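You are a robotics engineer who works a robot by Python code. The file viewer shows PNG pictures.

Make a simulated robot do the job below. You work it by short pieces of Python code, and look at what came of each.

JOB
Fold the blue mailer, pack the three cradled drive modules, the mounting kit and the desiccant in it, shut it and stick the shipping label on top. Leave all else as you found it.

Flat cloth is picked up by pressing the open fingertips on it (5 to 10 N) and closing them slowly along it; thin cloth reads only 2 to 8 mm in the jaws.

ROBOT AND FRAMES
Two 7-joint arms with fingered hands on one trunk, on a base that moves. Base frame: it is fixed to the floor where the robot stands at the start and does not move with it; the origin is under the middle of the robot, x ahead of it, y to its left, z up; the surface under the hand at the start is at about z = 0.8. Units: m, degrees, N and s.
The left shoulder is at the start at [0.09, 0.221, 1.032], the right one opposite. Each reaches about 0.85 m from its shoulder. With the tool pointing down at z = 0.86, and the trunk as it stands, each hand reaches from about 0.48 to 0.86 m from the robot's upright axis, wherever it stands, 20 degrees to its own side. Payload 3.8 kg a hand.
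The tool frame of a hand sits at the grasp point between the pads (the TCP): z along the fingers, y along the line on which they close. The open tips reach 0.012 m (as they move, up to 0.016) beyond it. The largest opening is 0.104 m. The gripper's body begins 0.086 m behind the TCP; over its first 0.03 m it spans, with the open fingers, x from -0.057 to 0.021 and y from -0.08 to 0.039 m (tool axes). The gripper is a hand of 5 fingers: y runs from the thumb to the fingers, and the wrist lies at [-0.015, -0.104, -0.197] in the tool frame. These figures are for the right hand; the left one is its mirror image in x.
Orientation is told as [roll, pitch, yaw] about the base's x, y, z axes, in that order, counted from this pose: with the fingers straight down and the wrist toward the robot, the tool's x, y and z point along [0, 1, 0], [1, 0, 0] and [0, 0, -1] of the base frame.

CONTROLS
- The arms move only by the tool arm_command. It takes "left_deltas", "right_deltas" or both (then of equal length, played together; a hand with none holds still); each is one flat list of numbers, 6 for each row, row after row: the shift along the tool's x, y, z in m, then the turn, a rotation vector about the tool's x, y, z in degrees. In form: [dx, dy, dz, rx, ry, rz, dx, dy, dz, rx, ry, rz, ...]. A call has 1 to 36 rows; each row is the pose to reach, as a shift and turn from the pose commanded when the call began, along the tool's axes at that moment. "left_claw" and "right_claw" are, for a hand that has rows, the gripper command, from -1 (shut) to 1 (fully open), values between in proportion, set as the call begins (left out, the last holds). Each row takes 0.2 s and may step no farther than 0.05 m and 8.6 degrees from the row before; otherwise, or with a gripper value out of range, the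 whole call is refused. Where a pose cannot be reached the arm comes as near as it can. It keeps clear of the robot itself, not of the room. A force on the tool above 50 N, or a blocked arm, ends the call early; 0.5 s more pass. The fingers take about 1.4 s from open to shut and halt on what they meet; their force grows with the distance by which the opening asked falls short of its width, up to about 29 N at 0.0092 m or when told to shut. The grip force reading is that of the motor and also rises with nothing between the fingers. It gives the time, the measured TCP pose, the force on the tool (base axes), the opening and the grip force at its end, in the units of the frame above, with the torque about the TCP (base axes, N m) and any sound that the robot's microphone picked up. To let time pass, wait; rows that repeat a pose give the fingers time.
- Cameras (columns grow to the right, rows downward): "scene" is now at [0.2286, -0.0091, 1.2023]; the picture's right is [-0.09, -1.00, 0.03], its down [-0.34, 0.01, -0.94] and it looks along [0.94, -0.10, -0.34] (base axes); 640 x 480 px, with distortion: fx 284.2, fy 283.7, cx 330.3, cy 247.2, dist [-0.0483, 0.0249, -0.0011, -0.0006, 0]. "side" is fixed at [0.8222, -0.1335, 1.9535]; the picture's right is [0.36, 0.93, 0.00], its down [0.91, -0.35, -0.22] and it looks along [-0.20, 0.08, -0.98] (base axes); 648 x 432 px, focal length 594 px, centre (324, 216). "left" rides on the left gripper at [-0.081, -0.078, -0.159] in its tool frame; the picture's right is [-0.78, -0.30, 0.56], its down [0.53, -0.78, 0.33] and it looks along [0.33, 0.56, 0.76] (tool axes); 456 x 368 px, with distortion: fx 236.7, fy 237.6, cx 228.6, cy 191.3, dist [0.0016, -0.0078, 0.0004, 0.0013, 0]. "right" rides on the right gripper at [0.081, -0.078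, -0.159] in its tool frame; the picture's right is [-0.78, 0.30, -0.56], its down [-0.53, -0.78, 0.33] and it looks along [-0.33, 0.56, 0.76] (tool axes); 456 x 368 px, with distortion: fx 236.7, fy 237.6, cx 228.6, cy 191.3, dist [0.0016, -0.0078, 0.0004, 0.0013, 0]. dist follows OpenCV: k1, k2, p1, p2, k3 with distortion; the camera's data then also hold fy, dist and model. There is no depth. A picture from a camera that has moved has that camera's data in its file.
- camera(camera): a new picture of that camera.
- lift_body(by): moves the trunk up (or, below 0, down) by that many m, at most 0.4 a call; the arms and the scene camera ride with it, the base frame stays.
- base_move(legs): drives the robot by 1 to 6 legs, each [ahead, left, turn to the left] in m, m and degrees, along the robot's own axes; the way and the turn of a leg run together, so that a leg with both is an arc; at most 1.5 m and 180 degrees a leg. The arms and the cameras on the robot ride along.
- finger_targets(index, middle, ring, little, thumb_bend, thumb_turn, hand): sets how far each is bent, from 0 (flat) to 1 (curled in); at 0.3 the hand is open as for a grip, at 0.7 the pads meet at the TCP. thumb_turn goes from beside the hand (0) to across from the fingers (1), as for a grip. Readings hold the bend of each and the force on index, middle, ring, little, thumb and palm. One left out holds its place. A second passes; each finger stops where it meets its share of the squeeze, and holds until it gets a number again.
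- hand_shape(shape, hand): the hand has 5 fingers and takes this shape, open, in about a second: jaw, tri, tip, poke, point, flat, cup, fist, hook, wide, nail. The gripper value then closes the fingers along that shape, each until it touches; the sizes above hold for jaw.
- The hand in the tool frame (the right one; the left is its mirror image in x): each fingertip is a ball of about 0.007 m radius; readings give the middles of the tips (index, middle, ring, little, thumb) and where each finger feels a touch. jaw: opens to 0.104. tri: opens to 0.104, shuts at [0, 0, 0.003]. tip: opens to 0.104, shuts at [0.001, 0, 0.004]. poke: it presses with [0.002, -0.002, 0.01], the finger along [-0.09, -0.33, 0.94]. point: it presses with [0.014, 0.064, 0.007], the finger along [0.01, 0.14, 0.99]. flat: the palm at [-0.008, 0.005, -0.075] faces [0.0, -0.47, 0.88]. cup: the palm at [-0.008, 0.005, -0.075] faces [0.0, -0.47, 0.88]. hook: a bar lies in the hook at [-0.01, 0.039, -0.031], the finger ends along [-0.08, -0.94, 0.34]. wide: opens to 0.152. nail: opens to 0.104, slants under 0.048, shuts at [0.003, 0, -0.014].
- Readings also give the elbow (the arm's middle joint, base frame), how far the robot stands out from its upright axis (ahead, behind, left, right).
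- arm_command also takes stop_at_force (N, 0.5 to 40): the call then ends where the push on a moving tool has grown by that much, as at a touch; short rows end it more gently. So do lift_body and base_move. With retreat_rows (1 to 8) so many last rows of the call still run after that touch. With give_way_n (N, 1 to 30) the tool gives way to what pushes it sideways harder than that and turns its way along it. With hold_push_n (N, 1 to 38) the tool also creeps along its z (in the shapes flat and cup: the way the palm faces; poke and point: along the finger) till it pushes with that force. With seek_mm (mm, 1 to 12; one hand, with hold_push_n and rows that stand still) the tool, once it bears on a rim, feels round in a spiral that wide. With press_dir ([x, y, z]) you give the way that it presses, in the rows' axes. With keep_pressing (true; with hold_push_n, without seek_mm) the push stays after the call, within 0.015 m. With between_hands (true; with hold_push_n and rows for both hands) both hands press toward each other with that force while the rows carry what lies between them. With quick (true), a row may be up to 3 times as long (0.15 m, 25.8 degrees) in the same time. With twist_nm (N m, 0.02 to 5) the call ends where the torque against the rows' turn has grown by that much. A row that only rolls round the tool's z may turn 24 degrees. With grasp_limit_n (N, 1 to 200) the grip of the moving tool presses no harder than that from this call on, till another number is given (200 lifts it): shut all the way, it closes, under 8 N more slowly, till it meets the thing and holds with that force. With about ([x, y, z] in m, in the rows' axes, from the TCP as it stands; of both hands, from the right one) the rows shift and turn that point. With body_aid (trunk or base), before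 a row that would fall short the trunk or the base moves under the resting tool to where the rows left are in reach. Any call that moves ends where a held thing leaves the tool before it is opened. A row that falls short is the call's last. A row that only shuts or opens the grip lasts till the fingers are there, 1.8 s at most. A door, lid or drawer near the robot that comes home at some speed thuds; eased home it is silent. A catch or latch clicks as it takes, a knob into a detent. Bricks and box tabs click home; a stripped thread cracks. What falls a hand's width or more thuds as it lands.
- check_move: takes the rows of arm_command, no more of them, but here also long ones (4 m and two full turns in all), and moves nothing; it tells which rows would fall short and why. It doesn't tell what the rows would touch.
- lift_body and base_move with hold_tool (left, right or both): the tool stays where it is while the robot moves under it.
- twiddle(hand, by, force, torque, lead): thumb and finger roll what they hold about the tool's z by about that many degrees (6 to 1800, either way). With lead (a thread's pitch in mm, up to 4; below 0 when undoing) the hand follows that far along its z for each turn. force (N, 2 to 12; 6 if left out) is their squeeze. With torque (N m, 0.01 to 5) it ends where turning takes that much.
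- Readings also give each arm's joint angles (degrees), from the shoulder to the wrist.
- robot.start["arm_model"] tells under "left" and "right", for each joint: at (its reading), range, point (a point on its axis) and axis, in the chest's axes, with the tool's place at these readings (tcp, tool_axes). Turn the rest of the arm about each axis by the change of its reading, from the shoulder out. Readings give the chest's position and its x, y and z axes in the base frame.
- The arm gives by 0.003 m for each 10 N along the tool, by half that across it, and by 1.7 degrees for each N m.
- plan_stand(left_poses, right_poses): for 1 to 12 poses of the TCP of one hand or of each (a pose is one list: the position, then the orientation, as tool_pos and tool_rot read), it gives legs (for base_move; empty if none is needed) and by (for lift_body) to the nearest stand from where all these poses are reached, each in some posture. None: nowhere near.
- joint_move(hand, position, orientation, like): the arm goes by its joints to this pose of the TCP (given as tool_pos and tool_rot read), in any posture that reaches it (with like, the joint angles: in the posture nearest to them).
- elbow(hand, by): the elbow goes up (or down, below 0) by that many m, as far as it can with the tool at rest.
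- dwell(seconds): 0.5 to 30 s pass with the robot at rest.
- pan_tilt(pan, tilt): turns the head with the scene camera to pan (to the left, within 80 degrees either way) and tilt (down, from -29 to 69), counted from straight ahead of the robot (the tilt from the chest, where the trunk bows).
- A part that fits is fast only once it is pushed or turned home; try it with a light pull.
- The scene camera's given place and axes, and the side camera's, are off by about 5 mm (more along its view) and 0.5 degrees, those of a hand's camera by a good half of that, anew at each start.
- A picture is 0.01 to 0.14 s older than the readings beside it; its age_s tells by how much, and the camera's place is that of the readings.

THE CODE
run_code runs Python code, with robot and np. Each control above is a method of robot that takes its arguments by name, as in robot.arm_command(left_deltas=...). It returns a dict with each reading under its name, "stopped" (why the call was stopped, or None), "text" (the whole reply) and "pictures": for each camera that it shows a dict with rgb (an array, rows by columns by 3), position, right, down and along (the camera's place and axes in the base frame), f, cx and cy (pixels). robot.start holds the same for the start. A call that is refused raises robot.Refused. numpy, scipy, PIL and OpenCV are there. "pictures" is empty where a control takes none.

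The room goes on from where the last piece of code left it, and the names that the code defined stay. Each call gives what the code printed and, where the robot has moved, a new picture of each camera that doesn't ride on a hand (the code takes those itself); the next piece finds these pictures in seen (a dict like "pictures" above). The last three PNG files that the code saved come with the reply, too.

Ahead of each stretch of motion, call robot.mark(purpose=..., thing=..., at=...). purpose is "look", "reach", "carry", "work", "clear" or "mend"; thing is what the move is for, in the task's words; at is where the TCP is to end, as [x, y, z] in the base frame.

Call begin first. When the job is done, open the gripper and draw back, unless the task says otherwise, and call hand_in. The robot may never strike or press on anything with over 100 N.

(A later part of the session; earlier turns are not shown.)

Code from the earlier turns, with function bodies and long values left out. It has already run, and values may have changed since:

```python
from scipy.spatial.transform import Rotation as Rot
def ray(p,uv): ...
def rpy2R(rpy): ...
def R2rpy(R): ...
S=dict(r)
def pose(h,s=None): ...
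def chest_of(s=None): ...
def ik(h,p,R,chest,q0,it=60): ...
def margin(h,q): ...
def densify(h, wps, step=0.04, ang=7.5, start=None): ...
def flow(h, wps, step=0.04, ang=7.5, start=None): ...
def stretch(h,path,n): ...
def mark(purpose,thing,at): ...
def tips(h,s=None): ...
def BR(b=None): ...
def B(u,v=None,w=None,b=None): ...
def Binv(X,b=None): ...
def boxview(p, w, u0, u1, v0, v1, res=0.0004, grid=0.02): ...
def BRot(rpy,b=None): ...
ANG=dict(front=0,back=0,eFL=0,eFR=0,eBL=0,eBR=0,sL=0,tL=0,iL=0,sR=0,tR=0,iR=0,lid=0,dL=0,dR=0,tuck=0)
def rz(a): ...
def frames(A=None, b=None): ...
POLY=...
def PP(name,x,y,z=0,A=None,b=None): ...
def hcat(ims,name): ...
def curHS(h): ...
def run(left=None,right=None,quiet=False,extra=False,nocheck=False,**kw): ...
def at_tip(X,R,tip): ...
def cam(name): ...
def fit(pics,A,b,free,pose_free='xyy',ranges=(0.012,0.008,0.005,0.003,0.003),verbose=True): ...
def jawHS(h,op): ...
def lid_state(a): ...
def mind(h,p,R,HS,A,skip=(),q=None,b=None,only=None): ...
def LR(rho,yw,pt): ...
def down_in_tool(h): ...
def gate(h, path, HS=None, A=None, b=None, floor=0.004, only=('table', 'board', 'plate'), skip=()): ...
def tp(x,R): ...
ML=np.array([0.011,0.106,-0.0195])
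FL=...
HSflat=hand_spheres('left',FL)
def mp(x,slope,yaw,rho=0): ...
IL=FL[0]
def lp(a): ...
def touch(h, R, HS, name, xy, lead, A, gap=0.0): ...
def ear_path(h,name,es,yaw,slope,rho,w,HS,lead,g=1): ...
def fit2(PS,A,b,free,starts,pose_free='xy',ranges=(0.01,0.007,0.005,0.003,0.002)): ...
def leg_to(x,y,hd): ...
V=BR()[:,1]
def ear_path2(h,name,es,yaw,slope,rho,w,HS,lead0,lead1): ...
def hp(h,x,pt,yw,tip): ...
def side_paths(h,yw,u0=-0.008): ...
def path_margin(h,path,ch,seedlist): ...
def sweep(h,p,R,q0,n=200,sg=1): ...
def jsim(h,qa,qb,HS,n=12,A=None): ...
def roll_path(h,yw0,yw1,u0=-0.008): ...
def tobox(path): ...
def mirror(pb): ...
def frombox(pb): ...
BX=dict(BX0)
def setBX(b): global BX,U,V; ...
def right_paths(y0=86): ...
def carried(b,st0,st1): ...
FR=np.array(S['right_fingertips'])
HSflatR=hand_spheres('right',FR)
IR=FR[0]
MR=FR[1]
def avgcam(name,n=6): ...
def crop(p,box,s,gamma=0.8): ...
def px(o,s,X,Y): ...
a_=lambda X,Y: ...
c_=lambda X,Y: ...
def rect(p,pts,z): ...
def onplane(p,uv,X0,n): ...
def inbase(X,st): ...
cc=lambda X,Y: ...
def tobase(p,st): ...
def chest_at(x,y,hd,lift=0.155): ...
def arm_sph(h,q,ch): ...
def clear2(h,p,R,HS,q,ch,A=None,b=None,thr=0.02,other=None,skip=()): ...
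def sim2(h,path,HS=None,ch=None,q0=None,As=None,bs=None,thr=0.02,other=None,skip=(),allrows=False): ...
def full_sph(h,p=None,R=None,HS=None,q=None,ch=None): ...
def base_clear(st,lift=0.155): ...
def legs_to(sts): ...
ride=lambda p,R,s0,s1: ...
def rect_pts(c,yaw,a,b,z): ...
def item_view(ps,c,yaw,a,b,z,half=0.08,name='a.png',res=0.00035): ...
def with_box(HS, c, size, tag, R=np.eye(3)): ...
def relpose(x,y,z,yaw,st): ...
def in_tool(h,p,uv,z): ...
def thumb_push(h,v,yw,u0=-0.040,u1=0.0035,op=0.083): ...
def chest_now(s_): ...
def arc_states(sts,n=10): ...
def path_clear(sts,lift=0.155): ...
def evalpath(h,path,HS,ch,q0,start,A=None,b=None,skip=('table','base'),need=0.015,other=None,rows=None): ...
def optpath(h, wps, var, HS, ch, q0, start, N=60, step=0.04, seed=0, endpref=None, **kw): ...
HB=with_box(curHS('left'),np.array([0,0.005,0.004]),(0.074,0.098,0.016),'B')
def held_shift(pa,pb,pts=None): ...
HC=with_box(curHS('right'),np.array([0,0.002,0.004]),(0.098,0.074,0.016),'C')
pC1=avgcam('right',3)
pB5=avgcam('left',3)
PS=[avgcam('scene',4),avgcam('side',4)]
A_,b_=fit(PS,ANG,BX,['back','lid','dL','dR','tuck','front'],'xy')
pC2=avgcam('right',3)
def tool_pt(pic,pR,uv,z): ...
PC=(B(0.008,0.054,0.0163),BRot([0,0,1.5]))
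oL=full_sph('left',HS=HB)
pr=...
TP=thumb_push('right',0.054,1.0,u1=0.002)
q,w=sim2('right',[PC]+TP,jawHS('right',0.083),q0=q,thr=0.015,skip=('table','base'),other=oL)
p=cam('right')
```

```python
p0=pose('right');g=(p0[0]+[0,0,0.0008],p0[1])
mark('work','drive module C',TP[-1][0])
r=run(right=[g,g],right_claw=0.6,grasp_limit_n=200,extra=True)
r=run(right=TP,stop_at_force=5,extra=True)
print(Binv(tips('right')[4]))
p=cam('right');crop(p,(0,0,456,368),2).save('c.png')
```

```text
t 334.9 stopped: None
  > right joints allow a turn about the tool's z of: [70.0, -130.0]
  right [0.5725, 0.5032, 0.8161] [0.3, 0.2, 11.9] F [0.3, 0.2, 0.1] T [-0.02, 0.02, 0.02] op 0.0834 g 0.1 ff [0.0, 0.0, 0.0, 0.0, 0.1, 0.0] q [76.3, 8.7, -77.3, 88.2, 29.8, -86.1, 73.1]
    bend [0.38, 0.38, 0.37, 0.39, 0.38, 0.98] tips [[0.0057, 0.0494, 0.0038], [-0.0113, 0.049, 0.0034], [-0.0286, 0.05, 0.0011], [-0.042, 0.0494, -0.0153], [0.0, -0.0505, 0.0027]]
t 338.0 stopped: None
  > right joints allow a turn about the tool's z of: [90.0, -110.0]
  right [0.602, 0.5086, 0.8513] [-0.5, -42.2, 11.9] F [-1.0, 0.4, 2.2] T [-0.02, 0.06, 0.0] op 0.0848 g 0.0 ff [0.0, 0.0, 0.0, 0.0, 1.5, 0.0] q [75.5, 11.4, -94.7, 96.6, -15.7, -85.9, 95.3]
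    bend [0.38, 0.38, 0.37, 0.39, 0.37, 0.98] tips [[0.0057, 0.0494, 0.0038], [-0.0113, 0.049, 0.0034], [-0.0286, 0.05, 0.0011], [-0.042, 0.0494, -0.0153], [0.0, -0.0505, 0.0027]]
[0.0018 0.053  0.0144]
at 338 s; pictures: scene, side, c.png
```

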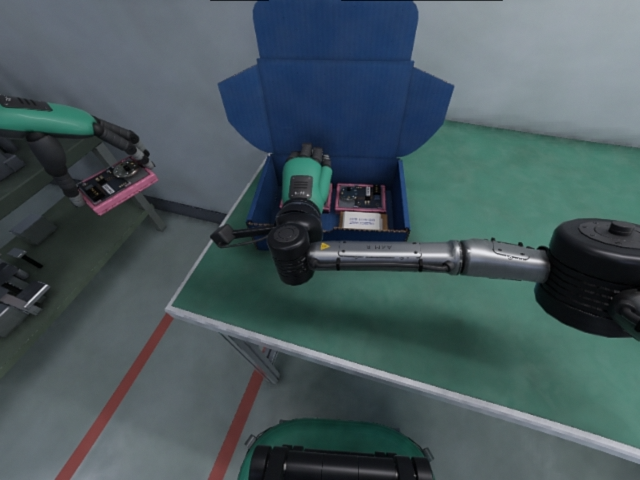

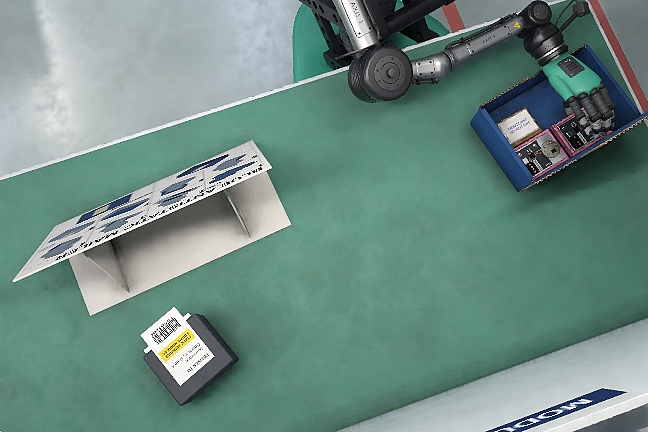

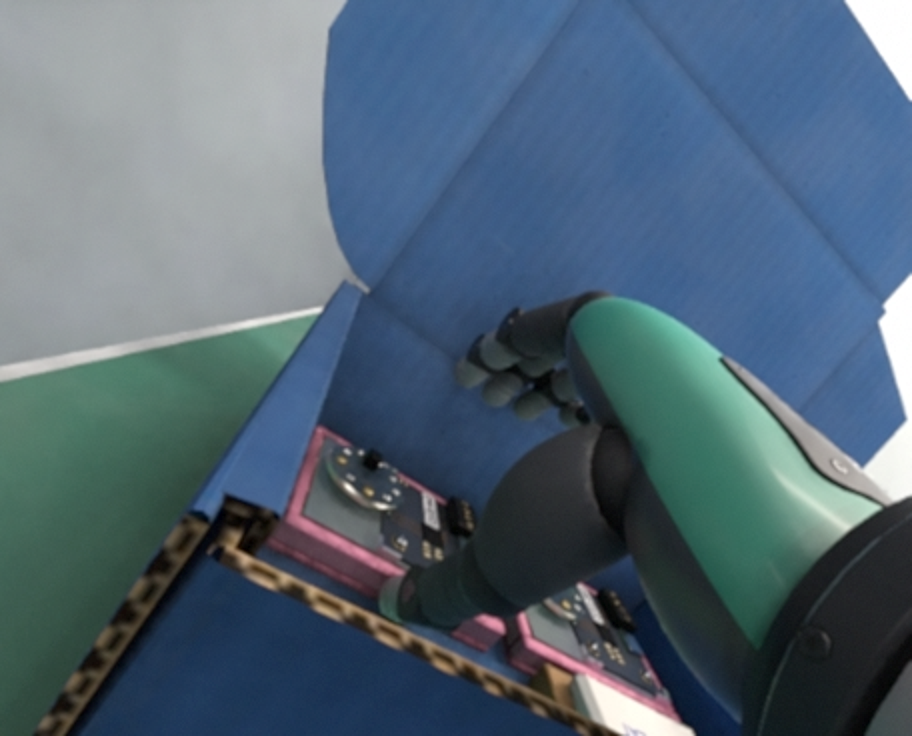

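```python
print(FR,FL,MR,ML,IR,IL)
HR=curHS('right');p0=pose('right');ch4=chest_of();print(Binv(p0[0]))
WR=(B(-0.10,-0.22,0.25),BRot([0,-20,5]))
pr=flow('right',[(B(0.012,0.052,0.085),BRot([0,-40,1])),(B(-0.015,0.02,0.155),BRot([0,-34,2])),WR],step=0.04)
HB=with_box(curHS('left'),np.array([-0.0008,0.0059,0.006]),(0.074,0.098,0.014),'B',rz(-3))
PBp=(B(-0.0335,0.0545,0.0145),BRot([0,0.5,-93]))
pl=flow('left',[(B(-0.055,0.22,0.135),BRot([0,0,-66])),(B(-0.037,0.08,0.118),BRot([0,0,-90])),(PBp[0]+[0,0,0.088],PBp[1])],step=0.035)
print(len(pr),len(pl))
n=13;plf=[pose('left')]*4+stretch('left',pl,9);prf=stretch('right',pr,11)+[WR]*2
q=S['right_joint angles'];oth=[]
for p_,R_ in prf:
    q,e=ik('right',p_,R_,ch4,q);oth.append(full_sph('right',p_,R_,HR,q))
sim2('right',prf,HR,thr=0.012,skip=('table','base'))
q,_=sim2('left',plf,HB,thr=0.02,skip=('table','base'),other=oth);print(q.round())
sim2('left',densify('left',[PBp],step=0.015,start=plf[-1]),HB,q0=q,thr=0.015,skip=('table','base'))
X=PBp[0]+HB[0]@PBp[1].T;Xb=np.array([Binv(x) for x in X])
for t in sorted(set(HB[2])):
    m=HB[2]==t;print(t,'u %.3f %.3f v %.3f %.3f w %.3f'%((Xb[m,0]-HB[1][m]).min(),(Xb[m,0]+HB[1][m]).max(),(Xb[m,1]-HB[1][m]).min(),(Xb[m,1]+HB[1][m]).max(),(Xb[m,2]-HB[1][m]).min()))
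```

```text
[[ 0.0113  0.0963 -0.0266]
 [-0.0106  0.1062 -0.0192]
 [-0.0322  0.0973 -0.0243]
 [-0.0548  0.0753 -0.0364]
 [ 0.1068 -0.0302 -0.0717]] [[-0.0111  0.0956 -0.0246]
 [ 0.011   0.1059 -0.0193]
 [ 0.0322  0.098  -0.0248]
 [ 0.0546  0.075  -0.0358]
 [-0.1057 -0.0266 -0.0712]] [-0.0106  0.1062 -0.0192] [ 0.011   0.106  -0.0195] [ 0.0113  0.0963 -0.0266] [-0.0111  0.0956 -0.0246]
[0.0374 0.0539 0.0503]
11 9
r 6 [0.531 0.357 1.025] e0 j4:7 el [ 0.42 -0.    1.04] 
r 7 [0.526 0.323 1.036] e0 j4:3 el [ 0.41 -0.04  1.05] 
r 8 [0.522 0.287 1.045] e4 j4:1 el [ 0.39 -0.07  1.06] 
r 9 [0.519 0.251 1.049] e12 j4:1 el [ 0.36 -0.1   1.07] 
r 10 [0.517 0.214 1.051] e16 j4:1 el [ 0.32 -0.14  1.08] 
r 11 [0.517 0.214 1.051] e16 j4:1 el [ 0.32 -0.14  1.09] 
r 12 [0.517 0.214 1.051] e16 j4:1 el [ 0.32 -0.14  1.09] 
l 12 [0.532 0.496 0.904] e0 j6:23 el [0.26 0.73 0.97] thumb3-tL:17 thumb3-iL:17
[ 65.  34. -40.  95.  88. -92. -46.]
l 0 [0.532 0.496 0.889] e0 j6:24 el [0.25 0.73 0.97] thumb3-eFL:14 thumb3-tL:9 thumb3-iL:9
l 1 [0.532 0.496 0.874] e0 j6:26 el [0.25 0.73 0.96] thumb3-eFL:11 thumb3-sL:13 thumb3-tL:6 thumb3-iL:6
l 2 [0.532 0.496 0.859] e0 j6:27 el [0.25 0.73 0.96] B-front:15 thumb2-eFL:8 thumb2-sL:11 thumb2-tL:5 thumb2-iL:4
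l 3 [0.532 0.496 0.845] e0 j6:28 el [0.24 0.73 0.95] B-front:14 thumb2-eFL:8 thumb2-sL:11 thumb2-tL:7 thumb2-iL:4
l 4 [0.532 0.496 0.83 ] e0 j6:30 el [0.24 0.72 0.95] B-front:13 thumb2-eFL:8 thumb2-sL:11 thumb1-tL:7 thumb2-iL:4
l 5 [0.532 0.496 0.816] e0 j6:31 el [0.24 0.72 0.94] B-front:12 thumb2-eFL:8 thumb2-sL:11 thumb1-tL:12 thumb2-iL:4
B u -0.072 0.002 v -0.000 0.098 w 0.001
cam u -0.140 -0.039 v 0.116 0.168 w 0.158
index1 u -0.054 -0.034 v -0.014 0.031 w 0.045
index2 u -0.053 -0.035 v -0.018 0.004 w 0.022
index3 u -0.052 -0.036 v -0.018 0.002 w 0.005
little1 u -0.001 0.021 v -0.005 0.038 w 0.059
little2 u -0.001 0.017 v -0.011 0.013 w 0.039
little3 u -0.001 0.015 v -0.011 0.006 w 0.025
middle1 u -0.034 -0.014 v -0.011 0.029 w 0.043
middle2 u -0.034 -0.016 v -0.015 0.007 w 0.019
middle3 u -0.034 -0.018 v -0.015 0.002 w 0.002
palm u -0.057 0.024 v 0.010 0.126 w 0.074
ring1 u -0.017 0.004 v -0.009 0.032 w 0.046
ring2 u -0.017 0.001 v -0.014 0.009 w 0.023
ring3 u -0.016 0.000 v -0.014 0.003 w 0.006
thumb1 u -0.050 -0.014 v 0.060 0.113 w 0.050
thumb2 u -0.043 -0.021 v 0.088 0.116 w 0.024
thumb3 u -0.041 -0.023 v 0.098 0.116 w 0.004
wrist u -0.061 0.035 v 0.084 0.204 w 0.127
at 338 s; pictures: none, as the robot has not moved
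```

```python
WR=(B(0.0,-0.30,0.23),BRot([0,-16,8]))
pr=flow('right',[(B(0.014,0.052,0.085),BRot([0,-38,1])),(B(-0.005,0.01,0.15),BRot([0,-28,2])),(B(-0.01,-0.15,0.2),BRot([0,-18,5])),WR],step=0.042)
PBp=(B(-0.0315,0.0555,0.0145),BRot([0,0.5,-93]))
pl=flow('left',[(B(-0.055,0.22,0.135),BRot([0,0,-66])),(B(-0.036,0.075,0.12),BRot([0,0,-90])),(PBp[0]+[0,0,0.09]-0.002*V,PBp[1])],step=0.035)
print(len(pr),len(pl))
plf=[pose('left')]*3+stretch('left',pl,10);prf=stretch('right',pr,13)
q=S['right_joint angles'];oth=[]
for p_,R_ in prf:
    q,e=ik('right',p_,R_,ch4,q);oth.append(full_sph('right',p_,R_,HR,q))
q,w1=sim2('right',prf,HR,thr=0.012,skip=('table','base'));print(q.round())
q,w2=sim2('left',plf,HB,thr=0.015,skip=('table','base'),other=oth);print(q.round(),w1,w2)
```

```text
11 9
r 12 [0.63  0.154 1.031] e0 j4:20 el [ 0.29 -0.15  1.09] 
[ 79.  78. -50. 124.  64. -66.  40.]
l 12 [0.534 0.496 0.906] e0 j6:23 el [0.26 0.72 0.97] 
[ 65.  34. -40.  94.  88. -92. -46.] 9 9
at 338 s; pictures: none, as the robot has not moved
```

```python
mark('carry','drive module B',plf[-1][0])
r=run(left=plf,right=prf,extra=True);print(S['left_touch'])
PS=[avgcam('scene',4),avgcam('side',4),avgcam('left',4)]
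A_,b_=fit(PS,ANG,BX,['back','lid','dL','dR','tuck','front'],'xy')
crop(PS[2],(0,0,456,368),2).save('c.png')
hcat([boxview(PS[2],0.016,-0.1,0.1,-0.06,0.14,res=0.0003),boxview(PS[1],0.024,-0.1,0.1,-0.12,0.08,res=0.0003)],'b.png')
crop(PS[0],(220,130,430,270),5).save('d.png')
```

```text
t 341.5 stopped: None
  > left joints allow a turn about the tool's z of: [130.0, -220.0]
  > right joints allow a turn about the tool's z of: [130.0, -200.0]
  left [0.534, 0.4962, 0.9053] [0.2, 0.4, -82.8] F [-0.4, 0.1, -1.4] T [-0.01, 0.0, 0.02] op 0.1025 g 12.0 ff [3.6, 2.6, 3.3, 0.0, 9.3, 0.0] q [64.4, 33.5, -39.4, 94.8, 87.4, -92.6, -46.2]
    bend [0.3, 0.3, 0.31, 0.34, 0.32, 0.98] tips [[-0.0064, 0.06, 0.0017], [0.0103, 0.0586, 0.0032], [0.0282, 0.0577, 0.002], [0.0431, 0.0532, -0.0175], [-0.0001, -0.05, 0.0046]]
  right [0.6295, 0.1514, 1.0259] [0.3, -16.4, 18.6] F [-0.2, -0.5, 1.1] T [0.02, 0.0, -0.01] op 0.0814 g 0.0 ff [0.0, 0.0, 0.0, 0.0, 0.0, 0.0] q [78.7, 79.2, -50.8, 125.0, 63.8, -63.7, 40.8]
    bend [0.38, 0.38, 0.37, 0.39, 0.39, 0.98] tips [[0.0057, 0.0494, 0.0038], [-0.0113, 0.049, 0.0034], [-0.0286, 0.05, 0.0011], [-0.042, 0.0494, -0.0153], [0.0003, -0.0489, 0.0029]]
[[-0.0058, 0.0547, 0.0006], [0.0106, 0.0534, 0.0033], [0.0256, 0.0536, 0.0005], None, [-0.0004, -0.0439, 0.0012]]
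c [0.5773 0.4501 0.801 ] yaw 9.98 tilt [0. 0. 0.] {'back': 83.9, 'lid': 3.0, 'dL': 20.5, 'dR': 5.2, 'tuck': 3.4, 'front': 87.9} n [365, 358, 244] med 0.65
at 342 s; pictures: scene, side, c.png, b.png, d.png
```

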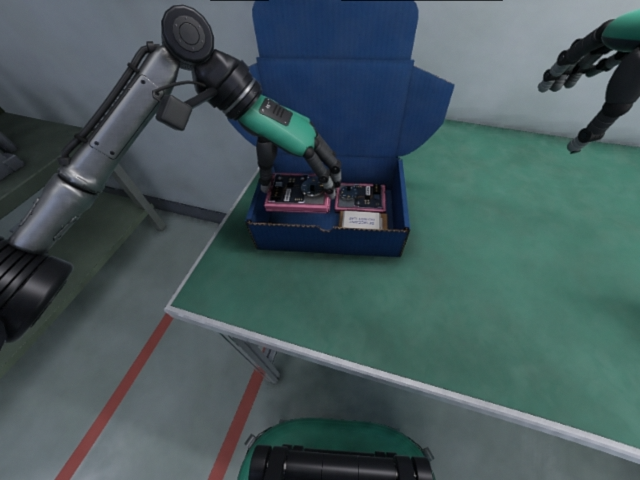

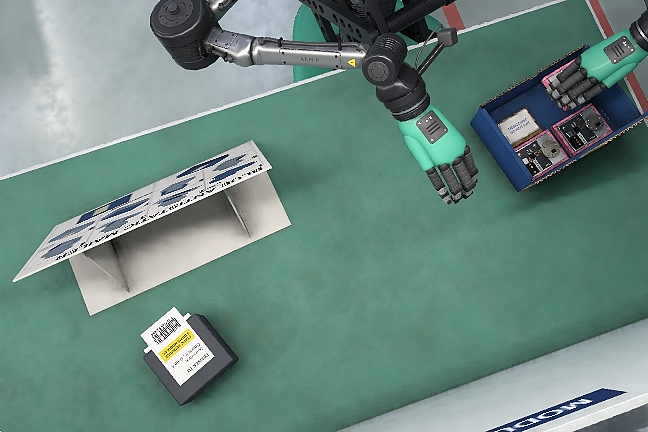

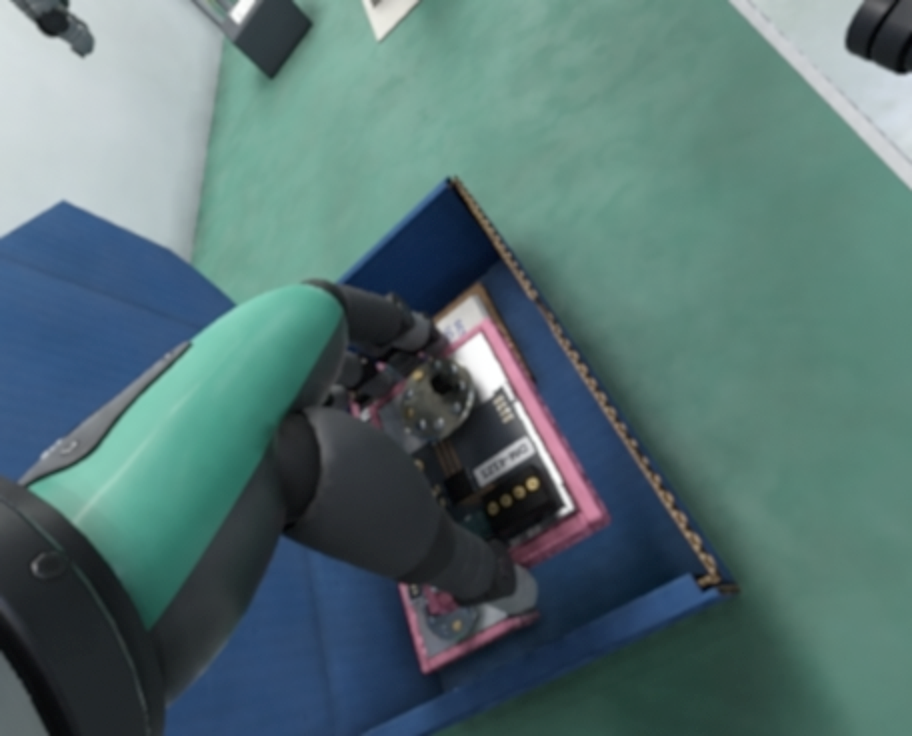

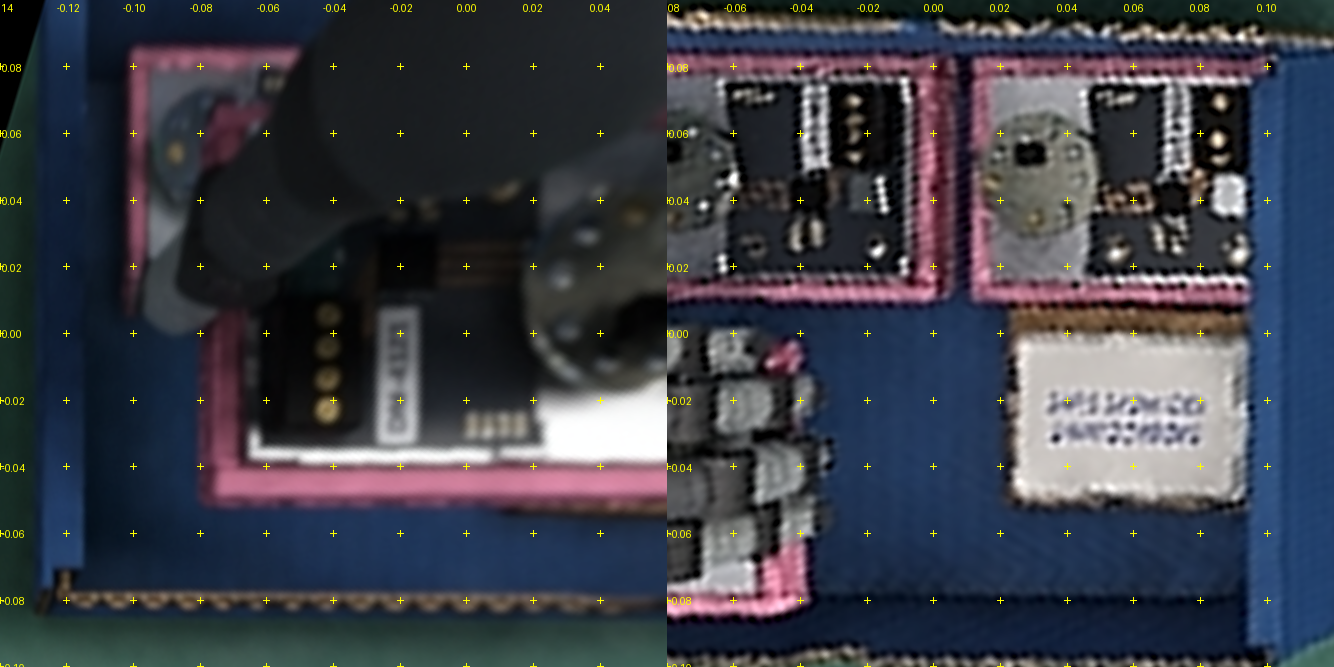

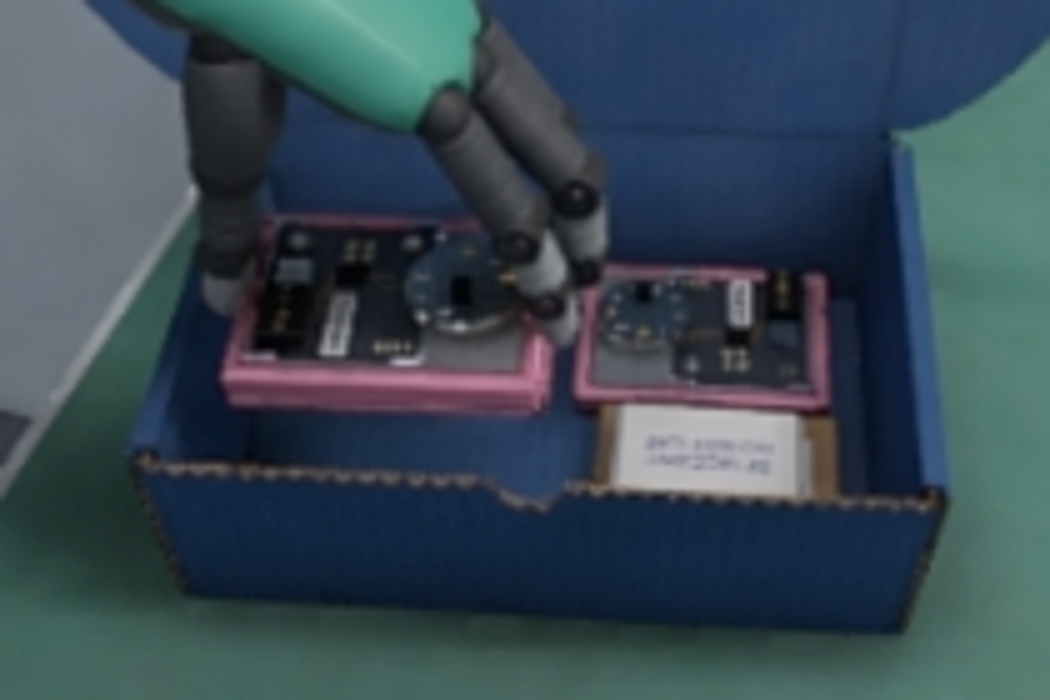

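```python
PBp=(B(-0.0308,0.0552,0.0135),BRot([0,0.5,-93]))
mark('carry','drive module B',PBp[0])
r=run(left=[(PBp[0]+[0,0,0.068]-0.001*V,PBp[1]),(PBp[0]+[0,0,0.047],PBp[1]),(PBp[0]+[0,0,0.031],PBp[1])]);print(Binv(pose('left')[0]))
if r['stopped'] is None and np.linalg.norm(S['left_contact_force'])<3:
    r=run(left=[(PBp[0]+[0,0,z],PBp[1]) for z in(0.02,0.01,0.004,-0.002)],stop_at_force=2.5,extra=True)
print(Binv(pose('left')[0]),S['left_touch'])
p=cam('left');crop(p,(0,0,456,368),2).save('c.png');crop(cam('side'),(470,30,648,200),5).save('d.png')
```

```text
t 342.5 stopped: None
  > left joints allow a turn about the tool's z of: [130.0, -120.0]
  left [0.5337, 0.4978, 0.8453] [-0.5, 0.8, -82.3] F [0.9, 0.0, -1.6] T [0.05, -0.01, -0.02] op 0.102 g 12.2 ff [3.9, 2.7, 3.3, 0.1, 9.7, 0.0] q [58.7, 33.9, -41.3, 93.5, 84.1, -87.8, -50.1]
[-0.0317  0.0557  0.0443]
t 344.5 stopped: stopped in row 4 (left hand): the force on the tool changed by as much as was asked; the commanded pose now lies on the row's line, as far along as the tool got
  > left joints allow a turn about the tool's z of: [130.0, -130.0]
  > stopped in row 4 (left hand): the force on the tool changed by as much as was asked; the commanded pose now lies on the row's line, as far along as the tool got
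  left [0.5355, 0.4962, 0.8187] [0.0, 0.6, -82.7] F [-0.2, 0.5, -0.1] T [0.03, 0.04, -0.03] op 0.1019 g 11.3 ff [3.9, 2.7, 3.2, 0.0, 9.7, 0.1] q [56.4, 33.5, -42.0, 91.8, 82.8, -85.3, -53.5]
    bend [0.3, 0.3, 0.31, 0.34, 0.33, 0.98] tips [[-0.0064, 0.06, 0.0017], [0.0103, 0.0586, 0.0032], [0.0282, 0.0577, 0.002], [0.0431, 0.0532, -0.0175], [-0.001, -0.0502, 0.0041]]
[-0.0303  0.0538  0.0177] [[-0.006, 0.055, 0.0], [0.0098, 0.0546, 0.0033], [0.0267, 0.0533, 0.0005], None, [0.0002, -0.0449, 0.0011]]
at 344 s; pictures: scene, side, c.png, d.png
```

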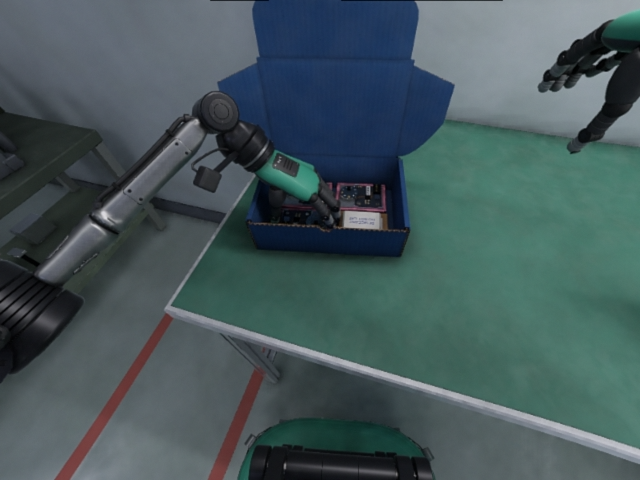

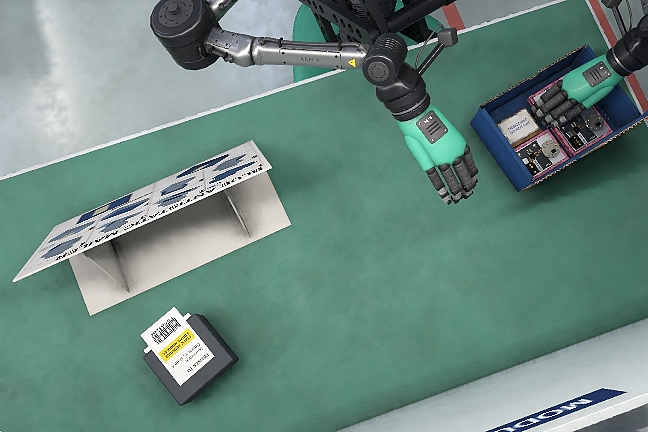

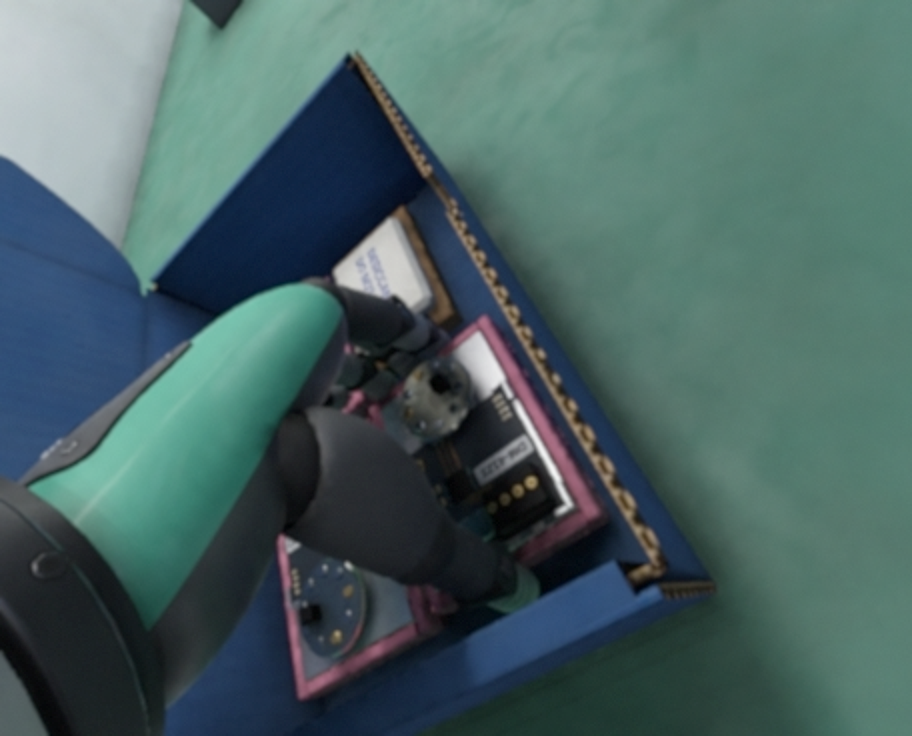

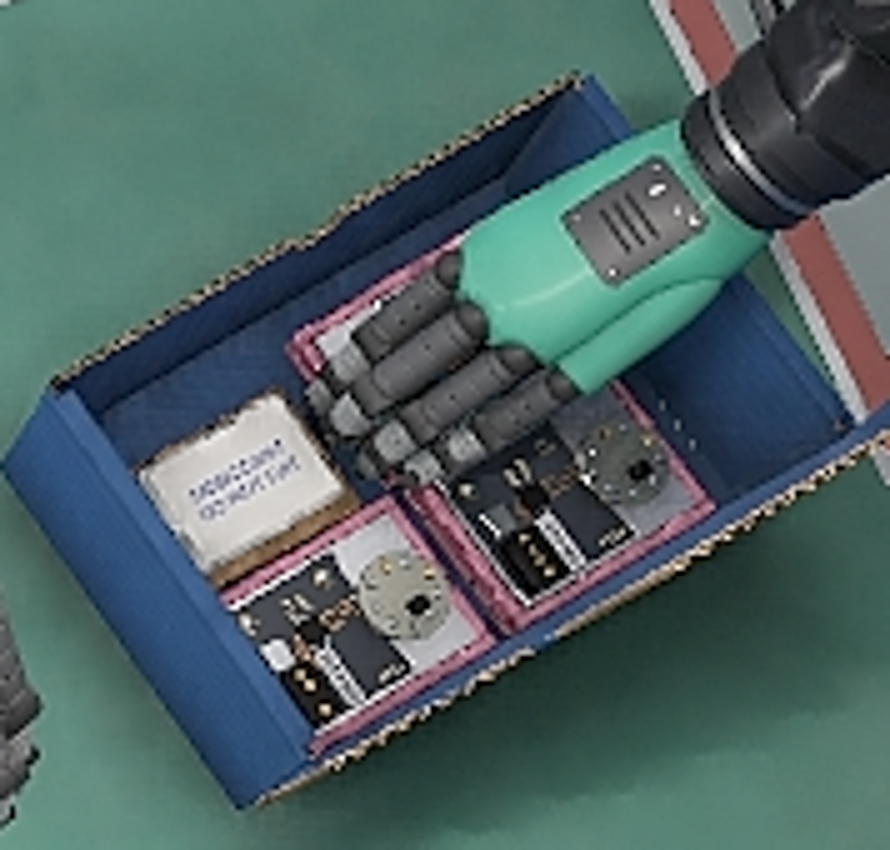

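```python
p0=pose('left');g=(p0[0]-0.004*V+[0,0,-0.001],p0[1])
mark('clear','drive module B',g[0]+[0,0,0.1])
r=run(left=[((p0[0]+g[0])/2,g[1]),g,g],left_claw=0.38,grasp_limit_n=200,extra=True)
print([Binv(x).round(4).tolist() for x in tips('left')],S['left_touch'])
p=cam('left');crop(p,(150,130,400,368),3.5).save('c.png')
```

```text
t 345.5 stopped: None
  > left joints allow a turn about the tool's z of: [130.0, -130.0]
  left [0.5369, 0.4929, 0.8176] [0.1, 0.5, -82.7] F [-0.4, 0.6, 0.2] T [0.02, 0.01, 0.03] op 0.1041 g 0.2 ff [0.2, 0.2, 0.0, 0.0, 0.9, 0.0] q [56.4, 33.1, -42.2, 91.8, 82.5, -85.0, -53.3]
    bend [0.3, 0.29, 0.3, 0.34, 0.32, 0.97] tips [[-0.006, 0.0615, 0.0013], [0.0097, 0.0605, 0.0019], [0.0283, 0.0588, 0.0009], [0.0433, 0.054, -0.0169], [-0.0009, -0.0522, 0.0036]]
[[-0.0389, -0.0107, 0.0148], [-0.0232, -0.0106, 0.0142], [-0.0045, -0.0099, 0.0152], [0.0107, -0.0061, 0.0331], [-0.0275, 0.1025, 0.0135]] [None, None, None, None, [-0.0011, -0.0442, 0.0003]]
at 345 s; pictures: scene, side, c.png
```

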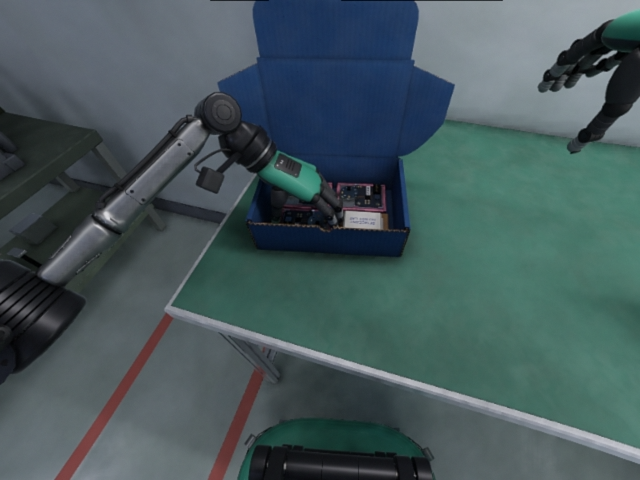

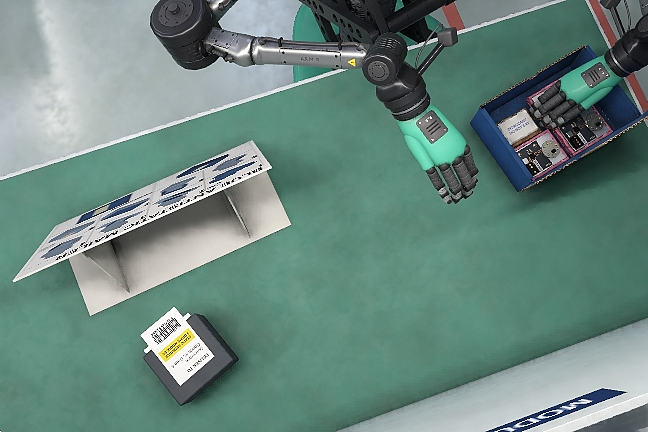

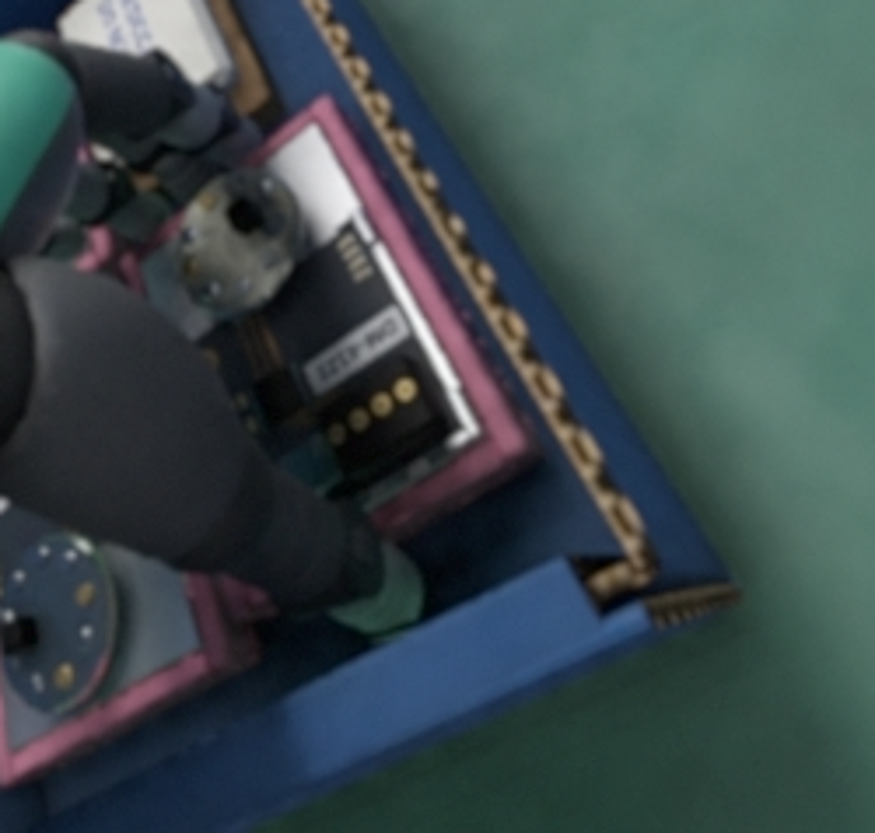

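```python
dT=np.array([0,0.812,0.583]);nT=np.array([0,-0.583,0.812]);FT_=np.array([np.cross(dT,nT),dT,nT]).T
def flatR(d,n):
    d=np.array(d,float);d/=np.linalg.norm(d);n=np.array(n,float);n-=d*(n@d);n/=np.linalg.norm(n)
    return BR()@np.array([np.cross(d,n),d,n]).T@np.linalg.inv(FT_)
def orth(R): return Rot.from_matrix(R).as_matrix()
c_=lambda a:np.cos(np.radians(a));s_=lambda a:np.sin(np.radians(a))
def lidA(al,back,**k): return {**ANG,'back':back,'lid':180-al-back,**k}
def Bp(name,x,y,z,A): return Binv(PP(name,x,y,z,A))
MID={'left':np.array(ML),'right':np.array(MR)};HF={'left':HSflat,'right':HSflatR}
def tuck_pose(th,al,back=84,sl=18,v=-0.03,yw=3,ov=0.024,gap=0.0):
    A=lidA(al,back,tuck=th);E=Bp('tuck',0.071,v,0,A)
    d=rz(yw)@np.array([c_(sl),0,-s_(sl)]);n=rz(yw)@np.array([-s_(sl),0,-c_(sl)]);R=orth(flatR(d,n))
    tip=E+d*ov-n*(0.0085+gap)
    F=frames(A)['tuck'];nz=BR().T@F[:3,2];o=Binv(F[:3,3]);hgt=-(tip-o)@nz      # height of the tip above the outer face
    if th>45 and hgt<0.0085+gap: tip=tip-nz*(0.0085+gap-hgt)
    return (at_tip(B(tip),R,MID['right']),R),A
TK=[(0,91),(3,86),(12,84),(25,84),(40,84),(55,85),(70,86),(84,87),(96,88)]
pp=[tuck_pose(*x) for x in TK]
for lift in(0,):
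    q,_=sim2('right',[x[0] for x in pp],HSflatR,As=[x[1] for x in pp],thr=0.015,allrows=True);print(q.round())
def flap_pose(h,phi,al,back,be,de,ga,x=0.122,y=0.04,gap=0):
    g=1 if h=='left' else -1;nm='dL' if g>0 else 'dR';A=lidA(al,back,dL=phi,dR=phi,tuck=52)
    d0=rz(-g*ga)@np.array([c_(be),0,-s_(be)]);n0=rz(-g*ga)@np.array([0,-g,0.]);d=d0*c_(de)+n0*s_(de);n=n0*c_(de)-d0*s_(de);R=orth(flatR(d,n))
    F=frames(A)[nm];nz=BR().T@F[:3,2];o=Binv(F[:3,3])
    t2=Bp(nm,y,-g*x,-0.0085-gap,A)
    ov=(0.069-y)/c_(be);E=Bp(nm,0.069,-g*(x+ov*s_(be)),0,A);t1=E+d*ov-n*(0.0085+gap)
    tip=t1 if (phi<50 or -(t1-o)@nz>0.0085+gap) else t2
    return (at_tip(B(tip),R,MID[h]),R),A
FK=[(8,92,84,15,0,17),(22,88,84,15,0,17),(38,87,84,15,0,16),(54,87,84,15,0,15),(70,87,84,15,0,15),(84,87,84,16,2,15),(93,85,84,19,4,15),(94,76,85,26,8,15),(95,66,86,33,11,15),(96,56,87,40,14,15),(97,46,88,46,17,15),(98,37,88,52,19,15),(99,29,88,57,21,15)]
for h in('left','right'):
    pp=[flap_pose(h,*x) for x in FK]
    q,_=sim2(h,[x[0] for x in pp],HF[h],As=[x[1] for x in pp],thr=0.01,allrows=True);print(q.round(),R2rpy(BR().T@pp[0][0][1]))
```

```text
r 0 [0.605 0.431 1.065] e0 j6:18 el [0.45 0.08 1.09] middle2-tuck:-1
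r 1 [0.581 0.426 1.064] e0 j6:14 el [0.45 0.08 1.08] middle2-tuck:-1
r 2 [0.562 0.423 1.061] e0 j6:12 el [0.45 0.07 1.08] middle2-tuck:-1
r 3 [0.548 0.42  1.054] e0 j6:10 el [0.45 0.07 1.08] middle2-tuck:-1
r 4 [0.534 0.418 1.043] e0 j6:9 el [0.45 0.07 1.07] middle2-tuck:-1
r 5 [0.526 0.416 1.029] e0 j6:9 el [0.45 0.07 1.06] middle2-tuck:-1
r 6 [0.523 0.416 1.014] e0 j6:9 el [0.44 0.06 1.06] ring3-tuck:0
r 7 [0.523 0.416 1.004] e0 j6:10 el [0.44 0.06 1.05] middle3-tuck:0
r 8 [0.525 0.416 0.995] e0 j6:11 el [0.44 0.06 1.05] middle3-tuck:0
[  88.   25.  -70.  125.   31. -104.   77.]
l 0 [0.579 0.583 1.032] e0 j4:24 el [0.1  0.8  0.97] middle2-dL:-1
l 1 [0.555 0.574 1.031] e0 j4:18 el [0.07 0.81 0.98] middle2-dL:-1
l 2 [0.539 0.561 1.03 ] e0 j4:13 el [0.06 0.81 0.98] middle2-dL:-1
l 3 [0.53  0.544 1.029] e0 j4:9 el [0.06 0.8  0.97] middle2-dL:-1
l 4 [0.524 0.526 1.028] e0 j4:7 el [0.07 0.79 0.95] middle2-dL:-1
l 5 [0.521 0.516 1.032] e0 j4:6 el [0.07 0.8  0.96] middle3-dL:0
l 6 [0.516 0.512 1.035] e0 j4:7 el [0.08 0.8  0.97] middle3-dL:0
l 7 [0.498 0.513 1.036] e0 j4:7 el [0.07 0.82 1.  ] index3-dL:0
l 8 [0.483 0.513 1.033] e0 j4:8 el [0.07 0.82 1.02] index3-dL:-1
l 9 [0.472 0.514 1.026] e0 j4:10 el [0.07 0.82 1.02] index3-dL:-2
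l 10 [0.465 0.515 1.015] e0 j4:13 el [0.08 0.82 1.02] index3-dL:-3
l 11 [0.465 0.516 1.004] e0 j4:16 el [0.09 0.82 1.01] index3-lid:8 index3-dL:-4
l 12 [0.467 0.517 0.992] e0 j4:20 el [0.1  0.82 1.  ] index3-lid:7 index3-dL:-4
[ 36.  67. -17. 124. 102. -67. 103.] [-81.118   12.1365  19.6237]
r 0 [0.627 0.324 1.032] e0 j4:20 el [ 0.32 -0.13  1.02] middle2-dR:-1
r 1 [0.601 0.324 1.031] e0 j4:14 el [ 0.3  -0.14  1.02] ring3-dR:-1
r 2 [0.582 0.331 1.029] e0 j4:10 el [ 0.3  -0.14  1.02] ring3-dR:-1
r 3 [0.567 0.344 1.029] e0 j4:7 el [ 0.31 -0.13  1.01] ring3-dR:-1
r 4 [0.555 0.359 1.028] e0 j4:5 el [ 0.31 -0.12  1.  ] ring3-dR:-1
r 5 [0.548 0.366 1.031] e0 j4:5 el [ 0.32 -0.12  1.  ] middle3-dR:1
r 6 [0.542 0.368 1.034] e0 j4:5 el [ 0.32 -0.12  1.01] middle3-dR:1
r 7 [0.526 0.361 1.036] e0 j4:5 el [ 0.32 -0.13  1.03] middle3-dR:0
r 8 [0.512 0.355 1.032] e0 j4:6 el [ 0.31 -0.13  1.04] middle3-dR:1
r 9 [0.502 0.351 1.026] e0 j4:7 el [ 0.31 -0.13  1.04] index3-dR:0
r 10 [0.496 0.347 1.015] e0 j4:10 el [ 0.31 -0.13  1.04] index3-dR:-1
r 11 [0.496 0.346 1.004] e0 j4:13 el [ 0.32 -0.13  1.04] index3-lid:9 index3-dR:-1
r 12 [0.498 0.346 0.992] e0 j4:17 el [ 0.33 -0.12  1.03] index3-lid:8 index3-dR:-2
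[ 63.  66. -48. 127.  96. -57. 117.] [ 81.118   12.1365 -19.6237]
at 345 s; pictures: none, as the robot has not moved
```

```python
FK=[(8,92,84,15,0,17),(22,88,84,15,0,17),(38,87,84,15,0,16),(54,87,84,15,0,15),(70,87,84,15,0,15),(84,87,84,16,4,14),(93,85,84,19,9,12),(94,76,85,25,15,8),(95,66,86,31,20,5),(96,56,87,37,24,2),(97,46,88,42,27,0),(98,37,88,47,29,0),(99,29,88,50,30,0)]
def pm(h,path,ch,q0):
    q=np.array(q0,float);m=[]
    q,e=ik(h,*path[0],ch,q,it=200)
    for p_,R_ in path:
        q,e=ik(h,p_,R_,ch,q);mm=margin(h,q);m.append((mm.min() if e<1e-3 else -e*1000,mm.argmin()+1,q[1]))
    i=int(np.argmin([x[0] for x in m]));return '%s %.0f(j%d@%d) j2max %.0f'%(h[0],m[i][0],m[i][1],i,max(x[2] for x in m))
tp_=[tuck_pose(*x)[0] for x in TK];fl_={h:[flap_pose(h,*x)[0] for x in FK] for h in('left','right')}
for D in(0.54,0.6,0.65,0.7):
  for lf_ in(0.07,0.155,0.22):
    c=B(-D,0,0);ch=chest_at(c[0],c[1],BX['yaw'],lf_)
    print(D,lf_,pm('right',tp_,ch,S['right_joint angles']),'|',pm('left',fl_['left'],ch,S['left_joint angles']),pm('right',fl_['right'],ch,S['right_joint angles']))
```

```text
0.54 0.07 r 11(j6@5) j2max 33 | l 5(j4@9) j2max 57 r 5(j4@9) j2max 84
0.54 0.155 r 19(j4@6) j2max 35 | l 15(j4@9) j2max 51 r 15(j4@9) j2max 74
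0.54 0.22 r 27(j4@5) j2max 35 | l 26(j4@9) j2max 45 r 26(j4@9) j2max 66
0.6 0.07 r 19(j6@5) j2max 32 | l 17(j4@9) j2max 52 r 17(j4@9) j2max 72
0.6 0.155 r 31(j6@4) j2max 32 | l 28(j4@9) j2max 47 r 28(j4@9) j2max 64
0.6 0.22 r 40(j6@4) j2max 31 | l 39(j4@9) j2max 42 r 12(j5@12) j2max 59
0.65 0.07 r 26(j6@5) j2max 29 | l 29(j4@9) j2max 48 r 29(j4@9) j2max 62
0.65 0.155 r 37(j6@4) j2max 28 | l 39(j4@9) j2max 43 r 39(j4@9) j2max 57
0.65 0.22 r 40(j2@0) j2max 26 | l 49(j2@0) j2max 38 r 27(j5@12) j2max 54
0.7 0.07 r 32(j6@5) j2max 25 | l 41(j4@9) j2max 43 r 41(j4@9) j2max 54
0.7 0.155 r 35(j2@0) j2max 24 | l 49(j2@0) j2max 38 r 52(j4@9) j2max 50
0.7 0.22 r 30(j2@0) j2max 20 | l 31(j4@0) j2max 33 r 32(j4@0) j2max 44
at 345 s; pictures: none, as the robot has not moved
```

```python
HL=curHS('left');p0=pose('left');print(Binv(p0[0]),R2rpy(BR().T@p0[1]))
Rw=BRot([-55,5,-10]);WL=(B(0.0,0.22,0.215),Rw)
pl=[(p0[0]+[0,0,0.012]+0.0015*V,p0[1])]
pl+=flow('left',[(p0[0]+[0,0,0.05]+0.002*V,p0[1]),(p0[0]+[0,0,0.095]+0.006*V,BRot([-3,0,-90])),(B(-0.02,0.13,0.175),BRot([-25,0,-55])),WL],start=pl[0],step=0.04,ang=8.3)
q,w=sim2('left',pl,HL,thr=0.012,skip=('table','base'),allrows=True);print(q.round(),len(pl))
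c=B(-0.67,0,0);S5=(c[0],c[1],BX['yaw']);print(S5);path_clear([S5],0.07)
```

```text
[-0.0295  0.0503  0.0166] [  0.1      0.5    -93.1753]
l 0 [0.537 0.494 0.83 ] e0 j6:29 el [0.24 0.72 0.94] thumb2-eFL:9 thumb1-tL:9 thumb2-iL:6
l 1 [0.537 0.495 0.869] e0 j6:25 el [0.25 0.72 0.96] thumb3-eFL:11 thumb3-tL:6 thumb3-iL:6
l 2 [0.536 0.498 0.907] e0 j6:22 el [0.26 0.72 0.97] 
l 3 [0.535 0.506 0.929] e0 j6:20 el [0.26 0.72 0.98] 
l 4 [0.534 0.519 0.944] e0 j6:20 el [0.26 0.73 0.98] 
l 5 [0.533 0.536 0.956] e0 j6:20 el [0.25 0.74 0.98] 
l 6 [0.532 0.553 0.966] e0 j6:20 el [0.25 0.75 0.99] 
l 7 [0.532 0.57  0.974] e0 j6:20 el [0.24 0.75 0.99] 
l 8 [0.532 0.584 0.982] e0 j6:21 el [0.23 0.76 0.99] 
l 9 [0.532 0.598 0.99 ] e0 j6:23 el [0.22 0.77 0.99] 
l 10 [0.532 0.612 0.997] e0 j6:26 el [0.2  0.78 0.99] little2-dL:10
l 11 [0.533 0.625 1.003] e0 j6:29 el [0.19 0.78 0.98] 
l 12 [0.533 0.639 1.009] e0 j6:32 el [0.18 0.79 0.98] 
l 13 [0.534 0.652 1.013] e0 j6:35 el [0.16 0.79 0.98] 
l 14 [0.535 0.665 1.016] e0 j6:39 el [0.14 0.8  0.98] 
[ 45.  56.  -9.  94. 104. -76.  27.] 15
(np.float64(-0.08378018100604734), np.float64(0.326941394883626), np.float64(10.475252217490562))
leg clearance 0.108, knee to table edge 0.063
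at 345 s; pictures: none, as the robot has not moved
```

```python
ANG['dL']=18
WL=(B(-0.02,0.21,0.20),BRot([-35,2,-35]))
pl=[(p0[0]+[0,0,0.012]+0.0015*V,p0[1])]
pl+=flow('left',[(p0[0]+[0,0,0.05]+0.002*V,p0[1]),(p0[0]+[0,0,0.095]+0.006*V,BRot([-3,0,-90])),(B(-0.035,0.12,0.17),BRot([-18,0,-64])),WL],start=pl[0],step=0.04,ang=8.3)
q,w=sim2('left',pl,HL,thr=0.015,skip=('table','base'));print(q.round(),len(pl))
mark('clear','drive module B',WL[0])
r=run(left=pl)
PS=[avgcam('scene',4),avgcam('side',4),avgcam('left',3)]
hcat([boxview(PS[1],0.016,-0.1,0.1,-0.14,0.14,res=0.0004),crop(PS[0],(220,130,430,270),3.5)],'b.png')
```

```text
l 0 [0.537 0.494 0.83 ] e0 j6:29 el [0.24 0.72 0.94] thumb2-eFL:9 thumb2-sL:13 thumb1-tL:9 thumb2-iL:6
l 1 [0.537 0.495 0.869] e0 j6:25 el [0.25 0.72 0.96] thumb3-eFL:11 thumb2-sL:13 thumb3-tL:6 thumb3-iL:6
l 10 [0.517 0.652 1.001] e0 j6:22 el [0.19 0.79 1.  ] 
[ 60.  51. -20.  88. 100. -93.   2.] 11
t 348.2 stopped: None
  > left joints allow a turn about the tool's z of: [60.0, -150.0]
  left [0.5166, 0.6531, 1.0] [-35.2, 2.0, -24.3] F [0.5, -0.1, 0.6] T [-0.02, 0.03, -0.01] op 0.099 g 0.0 ff [0.0, 0.1, 0.0, 0.1, 0.1, 0.0] q [59.5, 51.9, -19.5, 88.1, 100.6, -92.6, 2.3]
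at 348 s; pictures: scene, side, b.png
```

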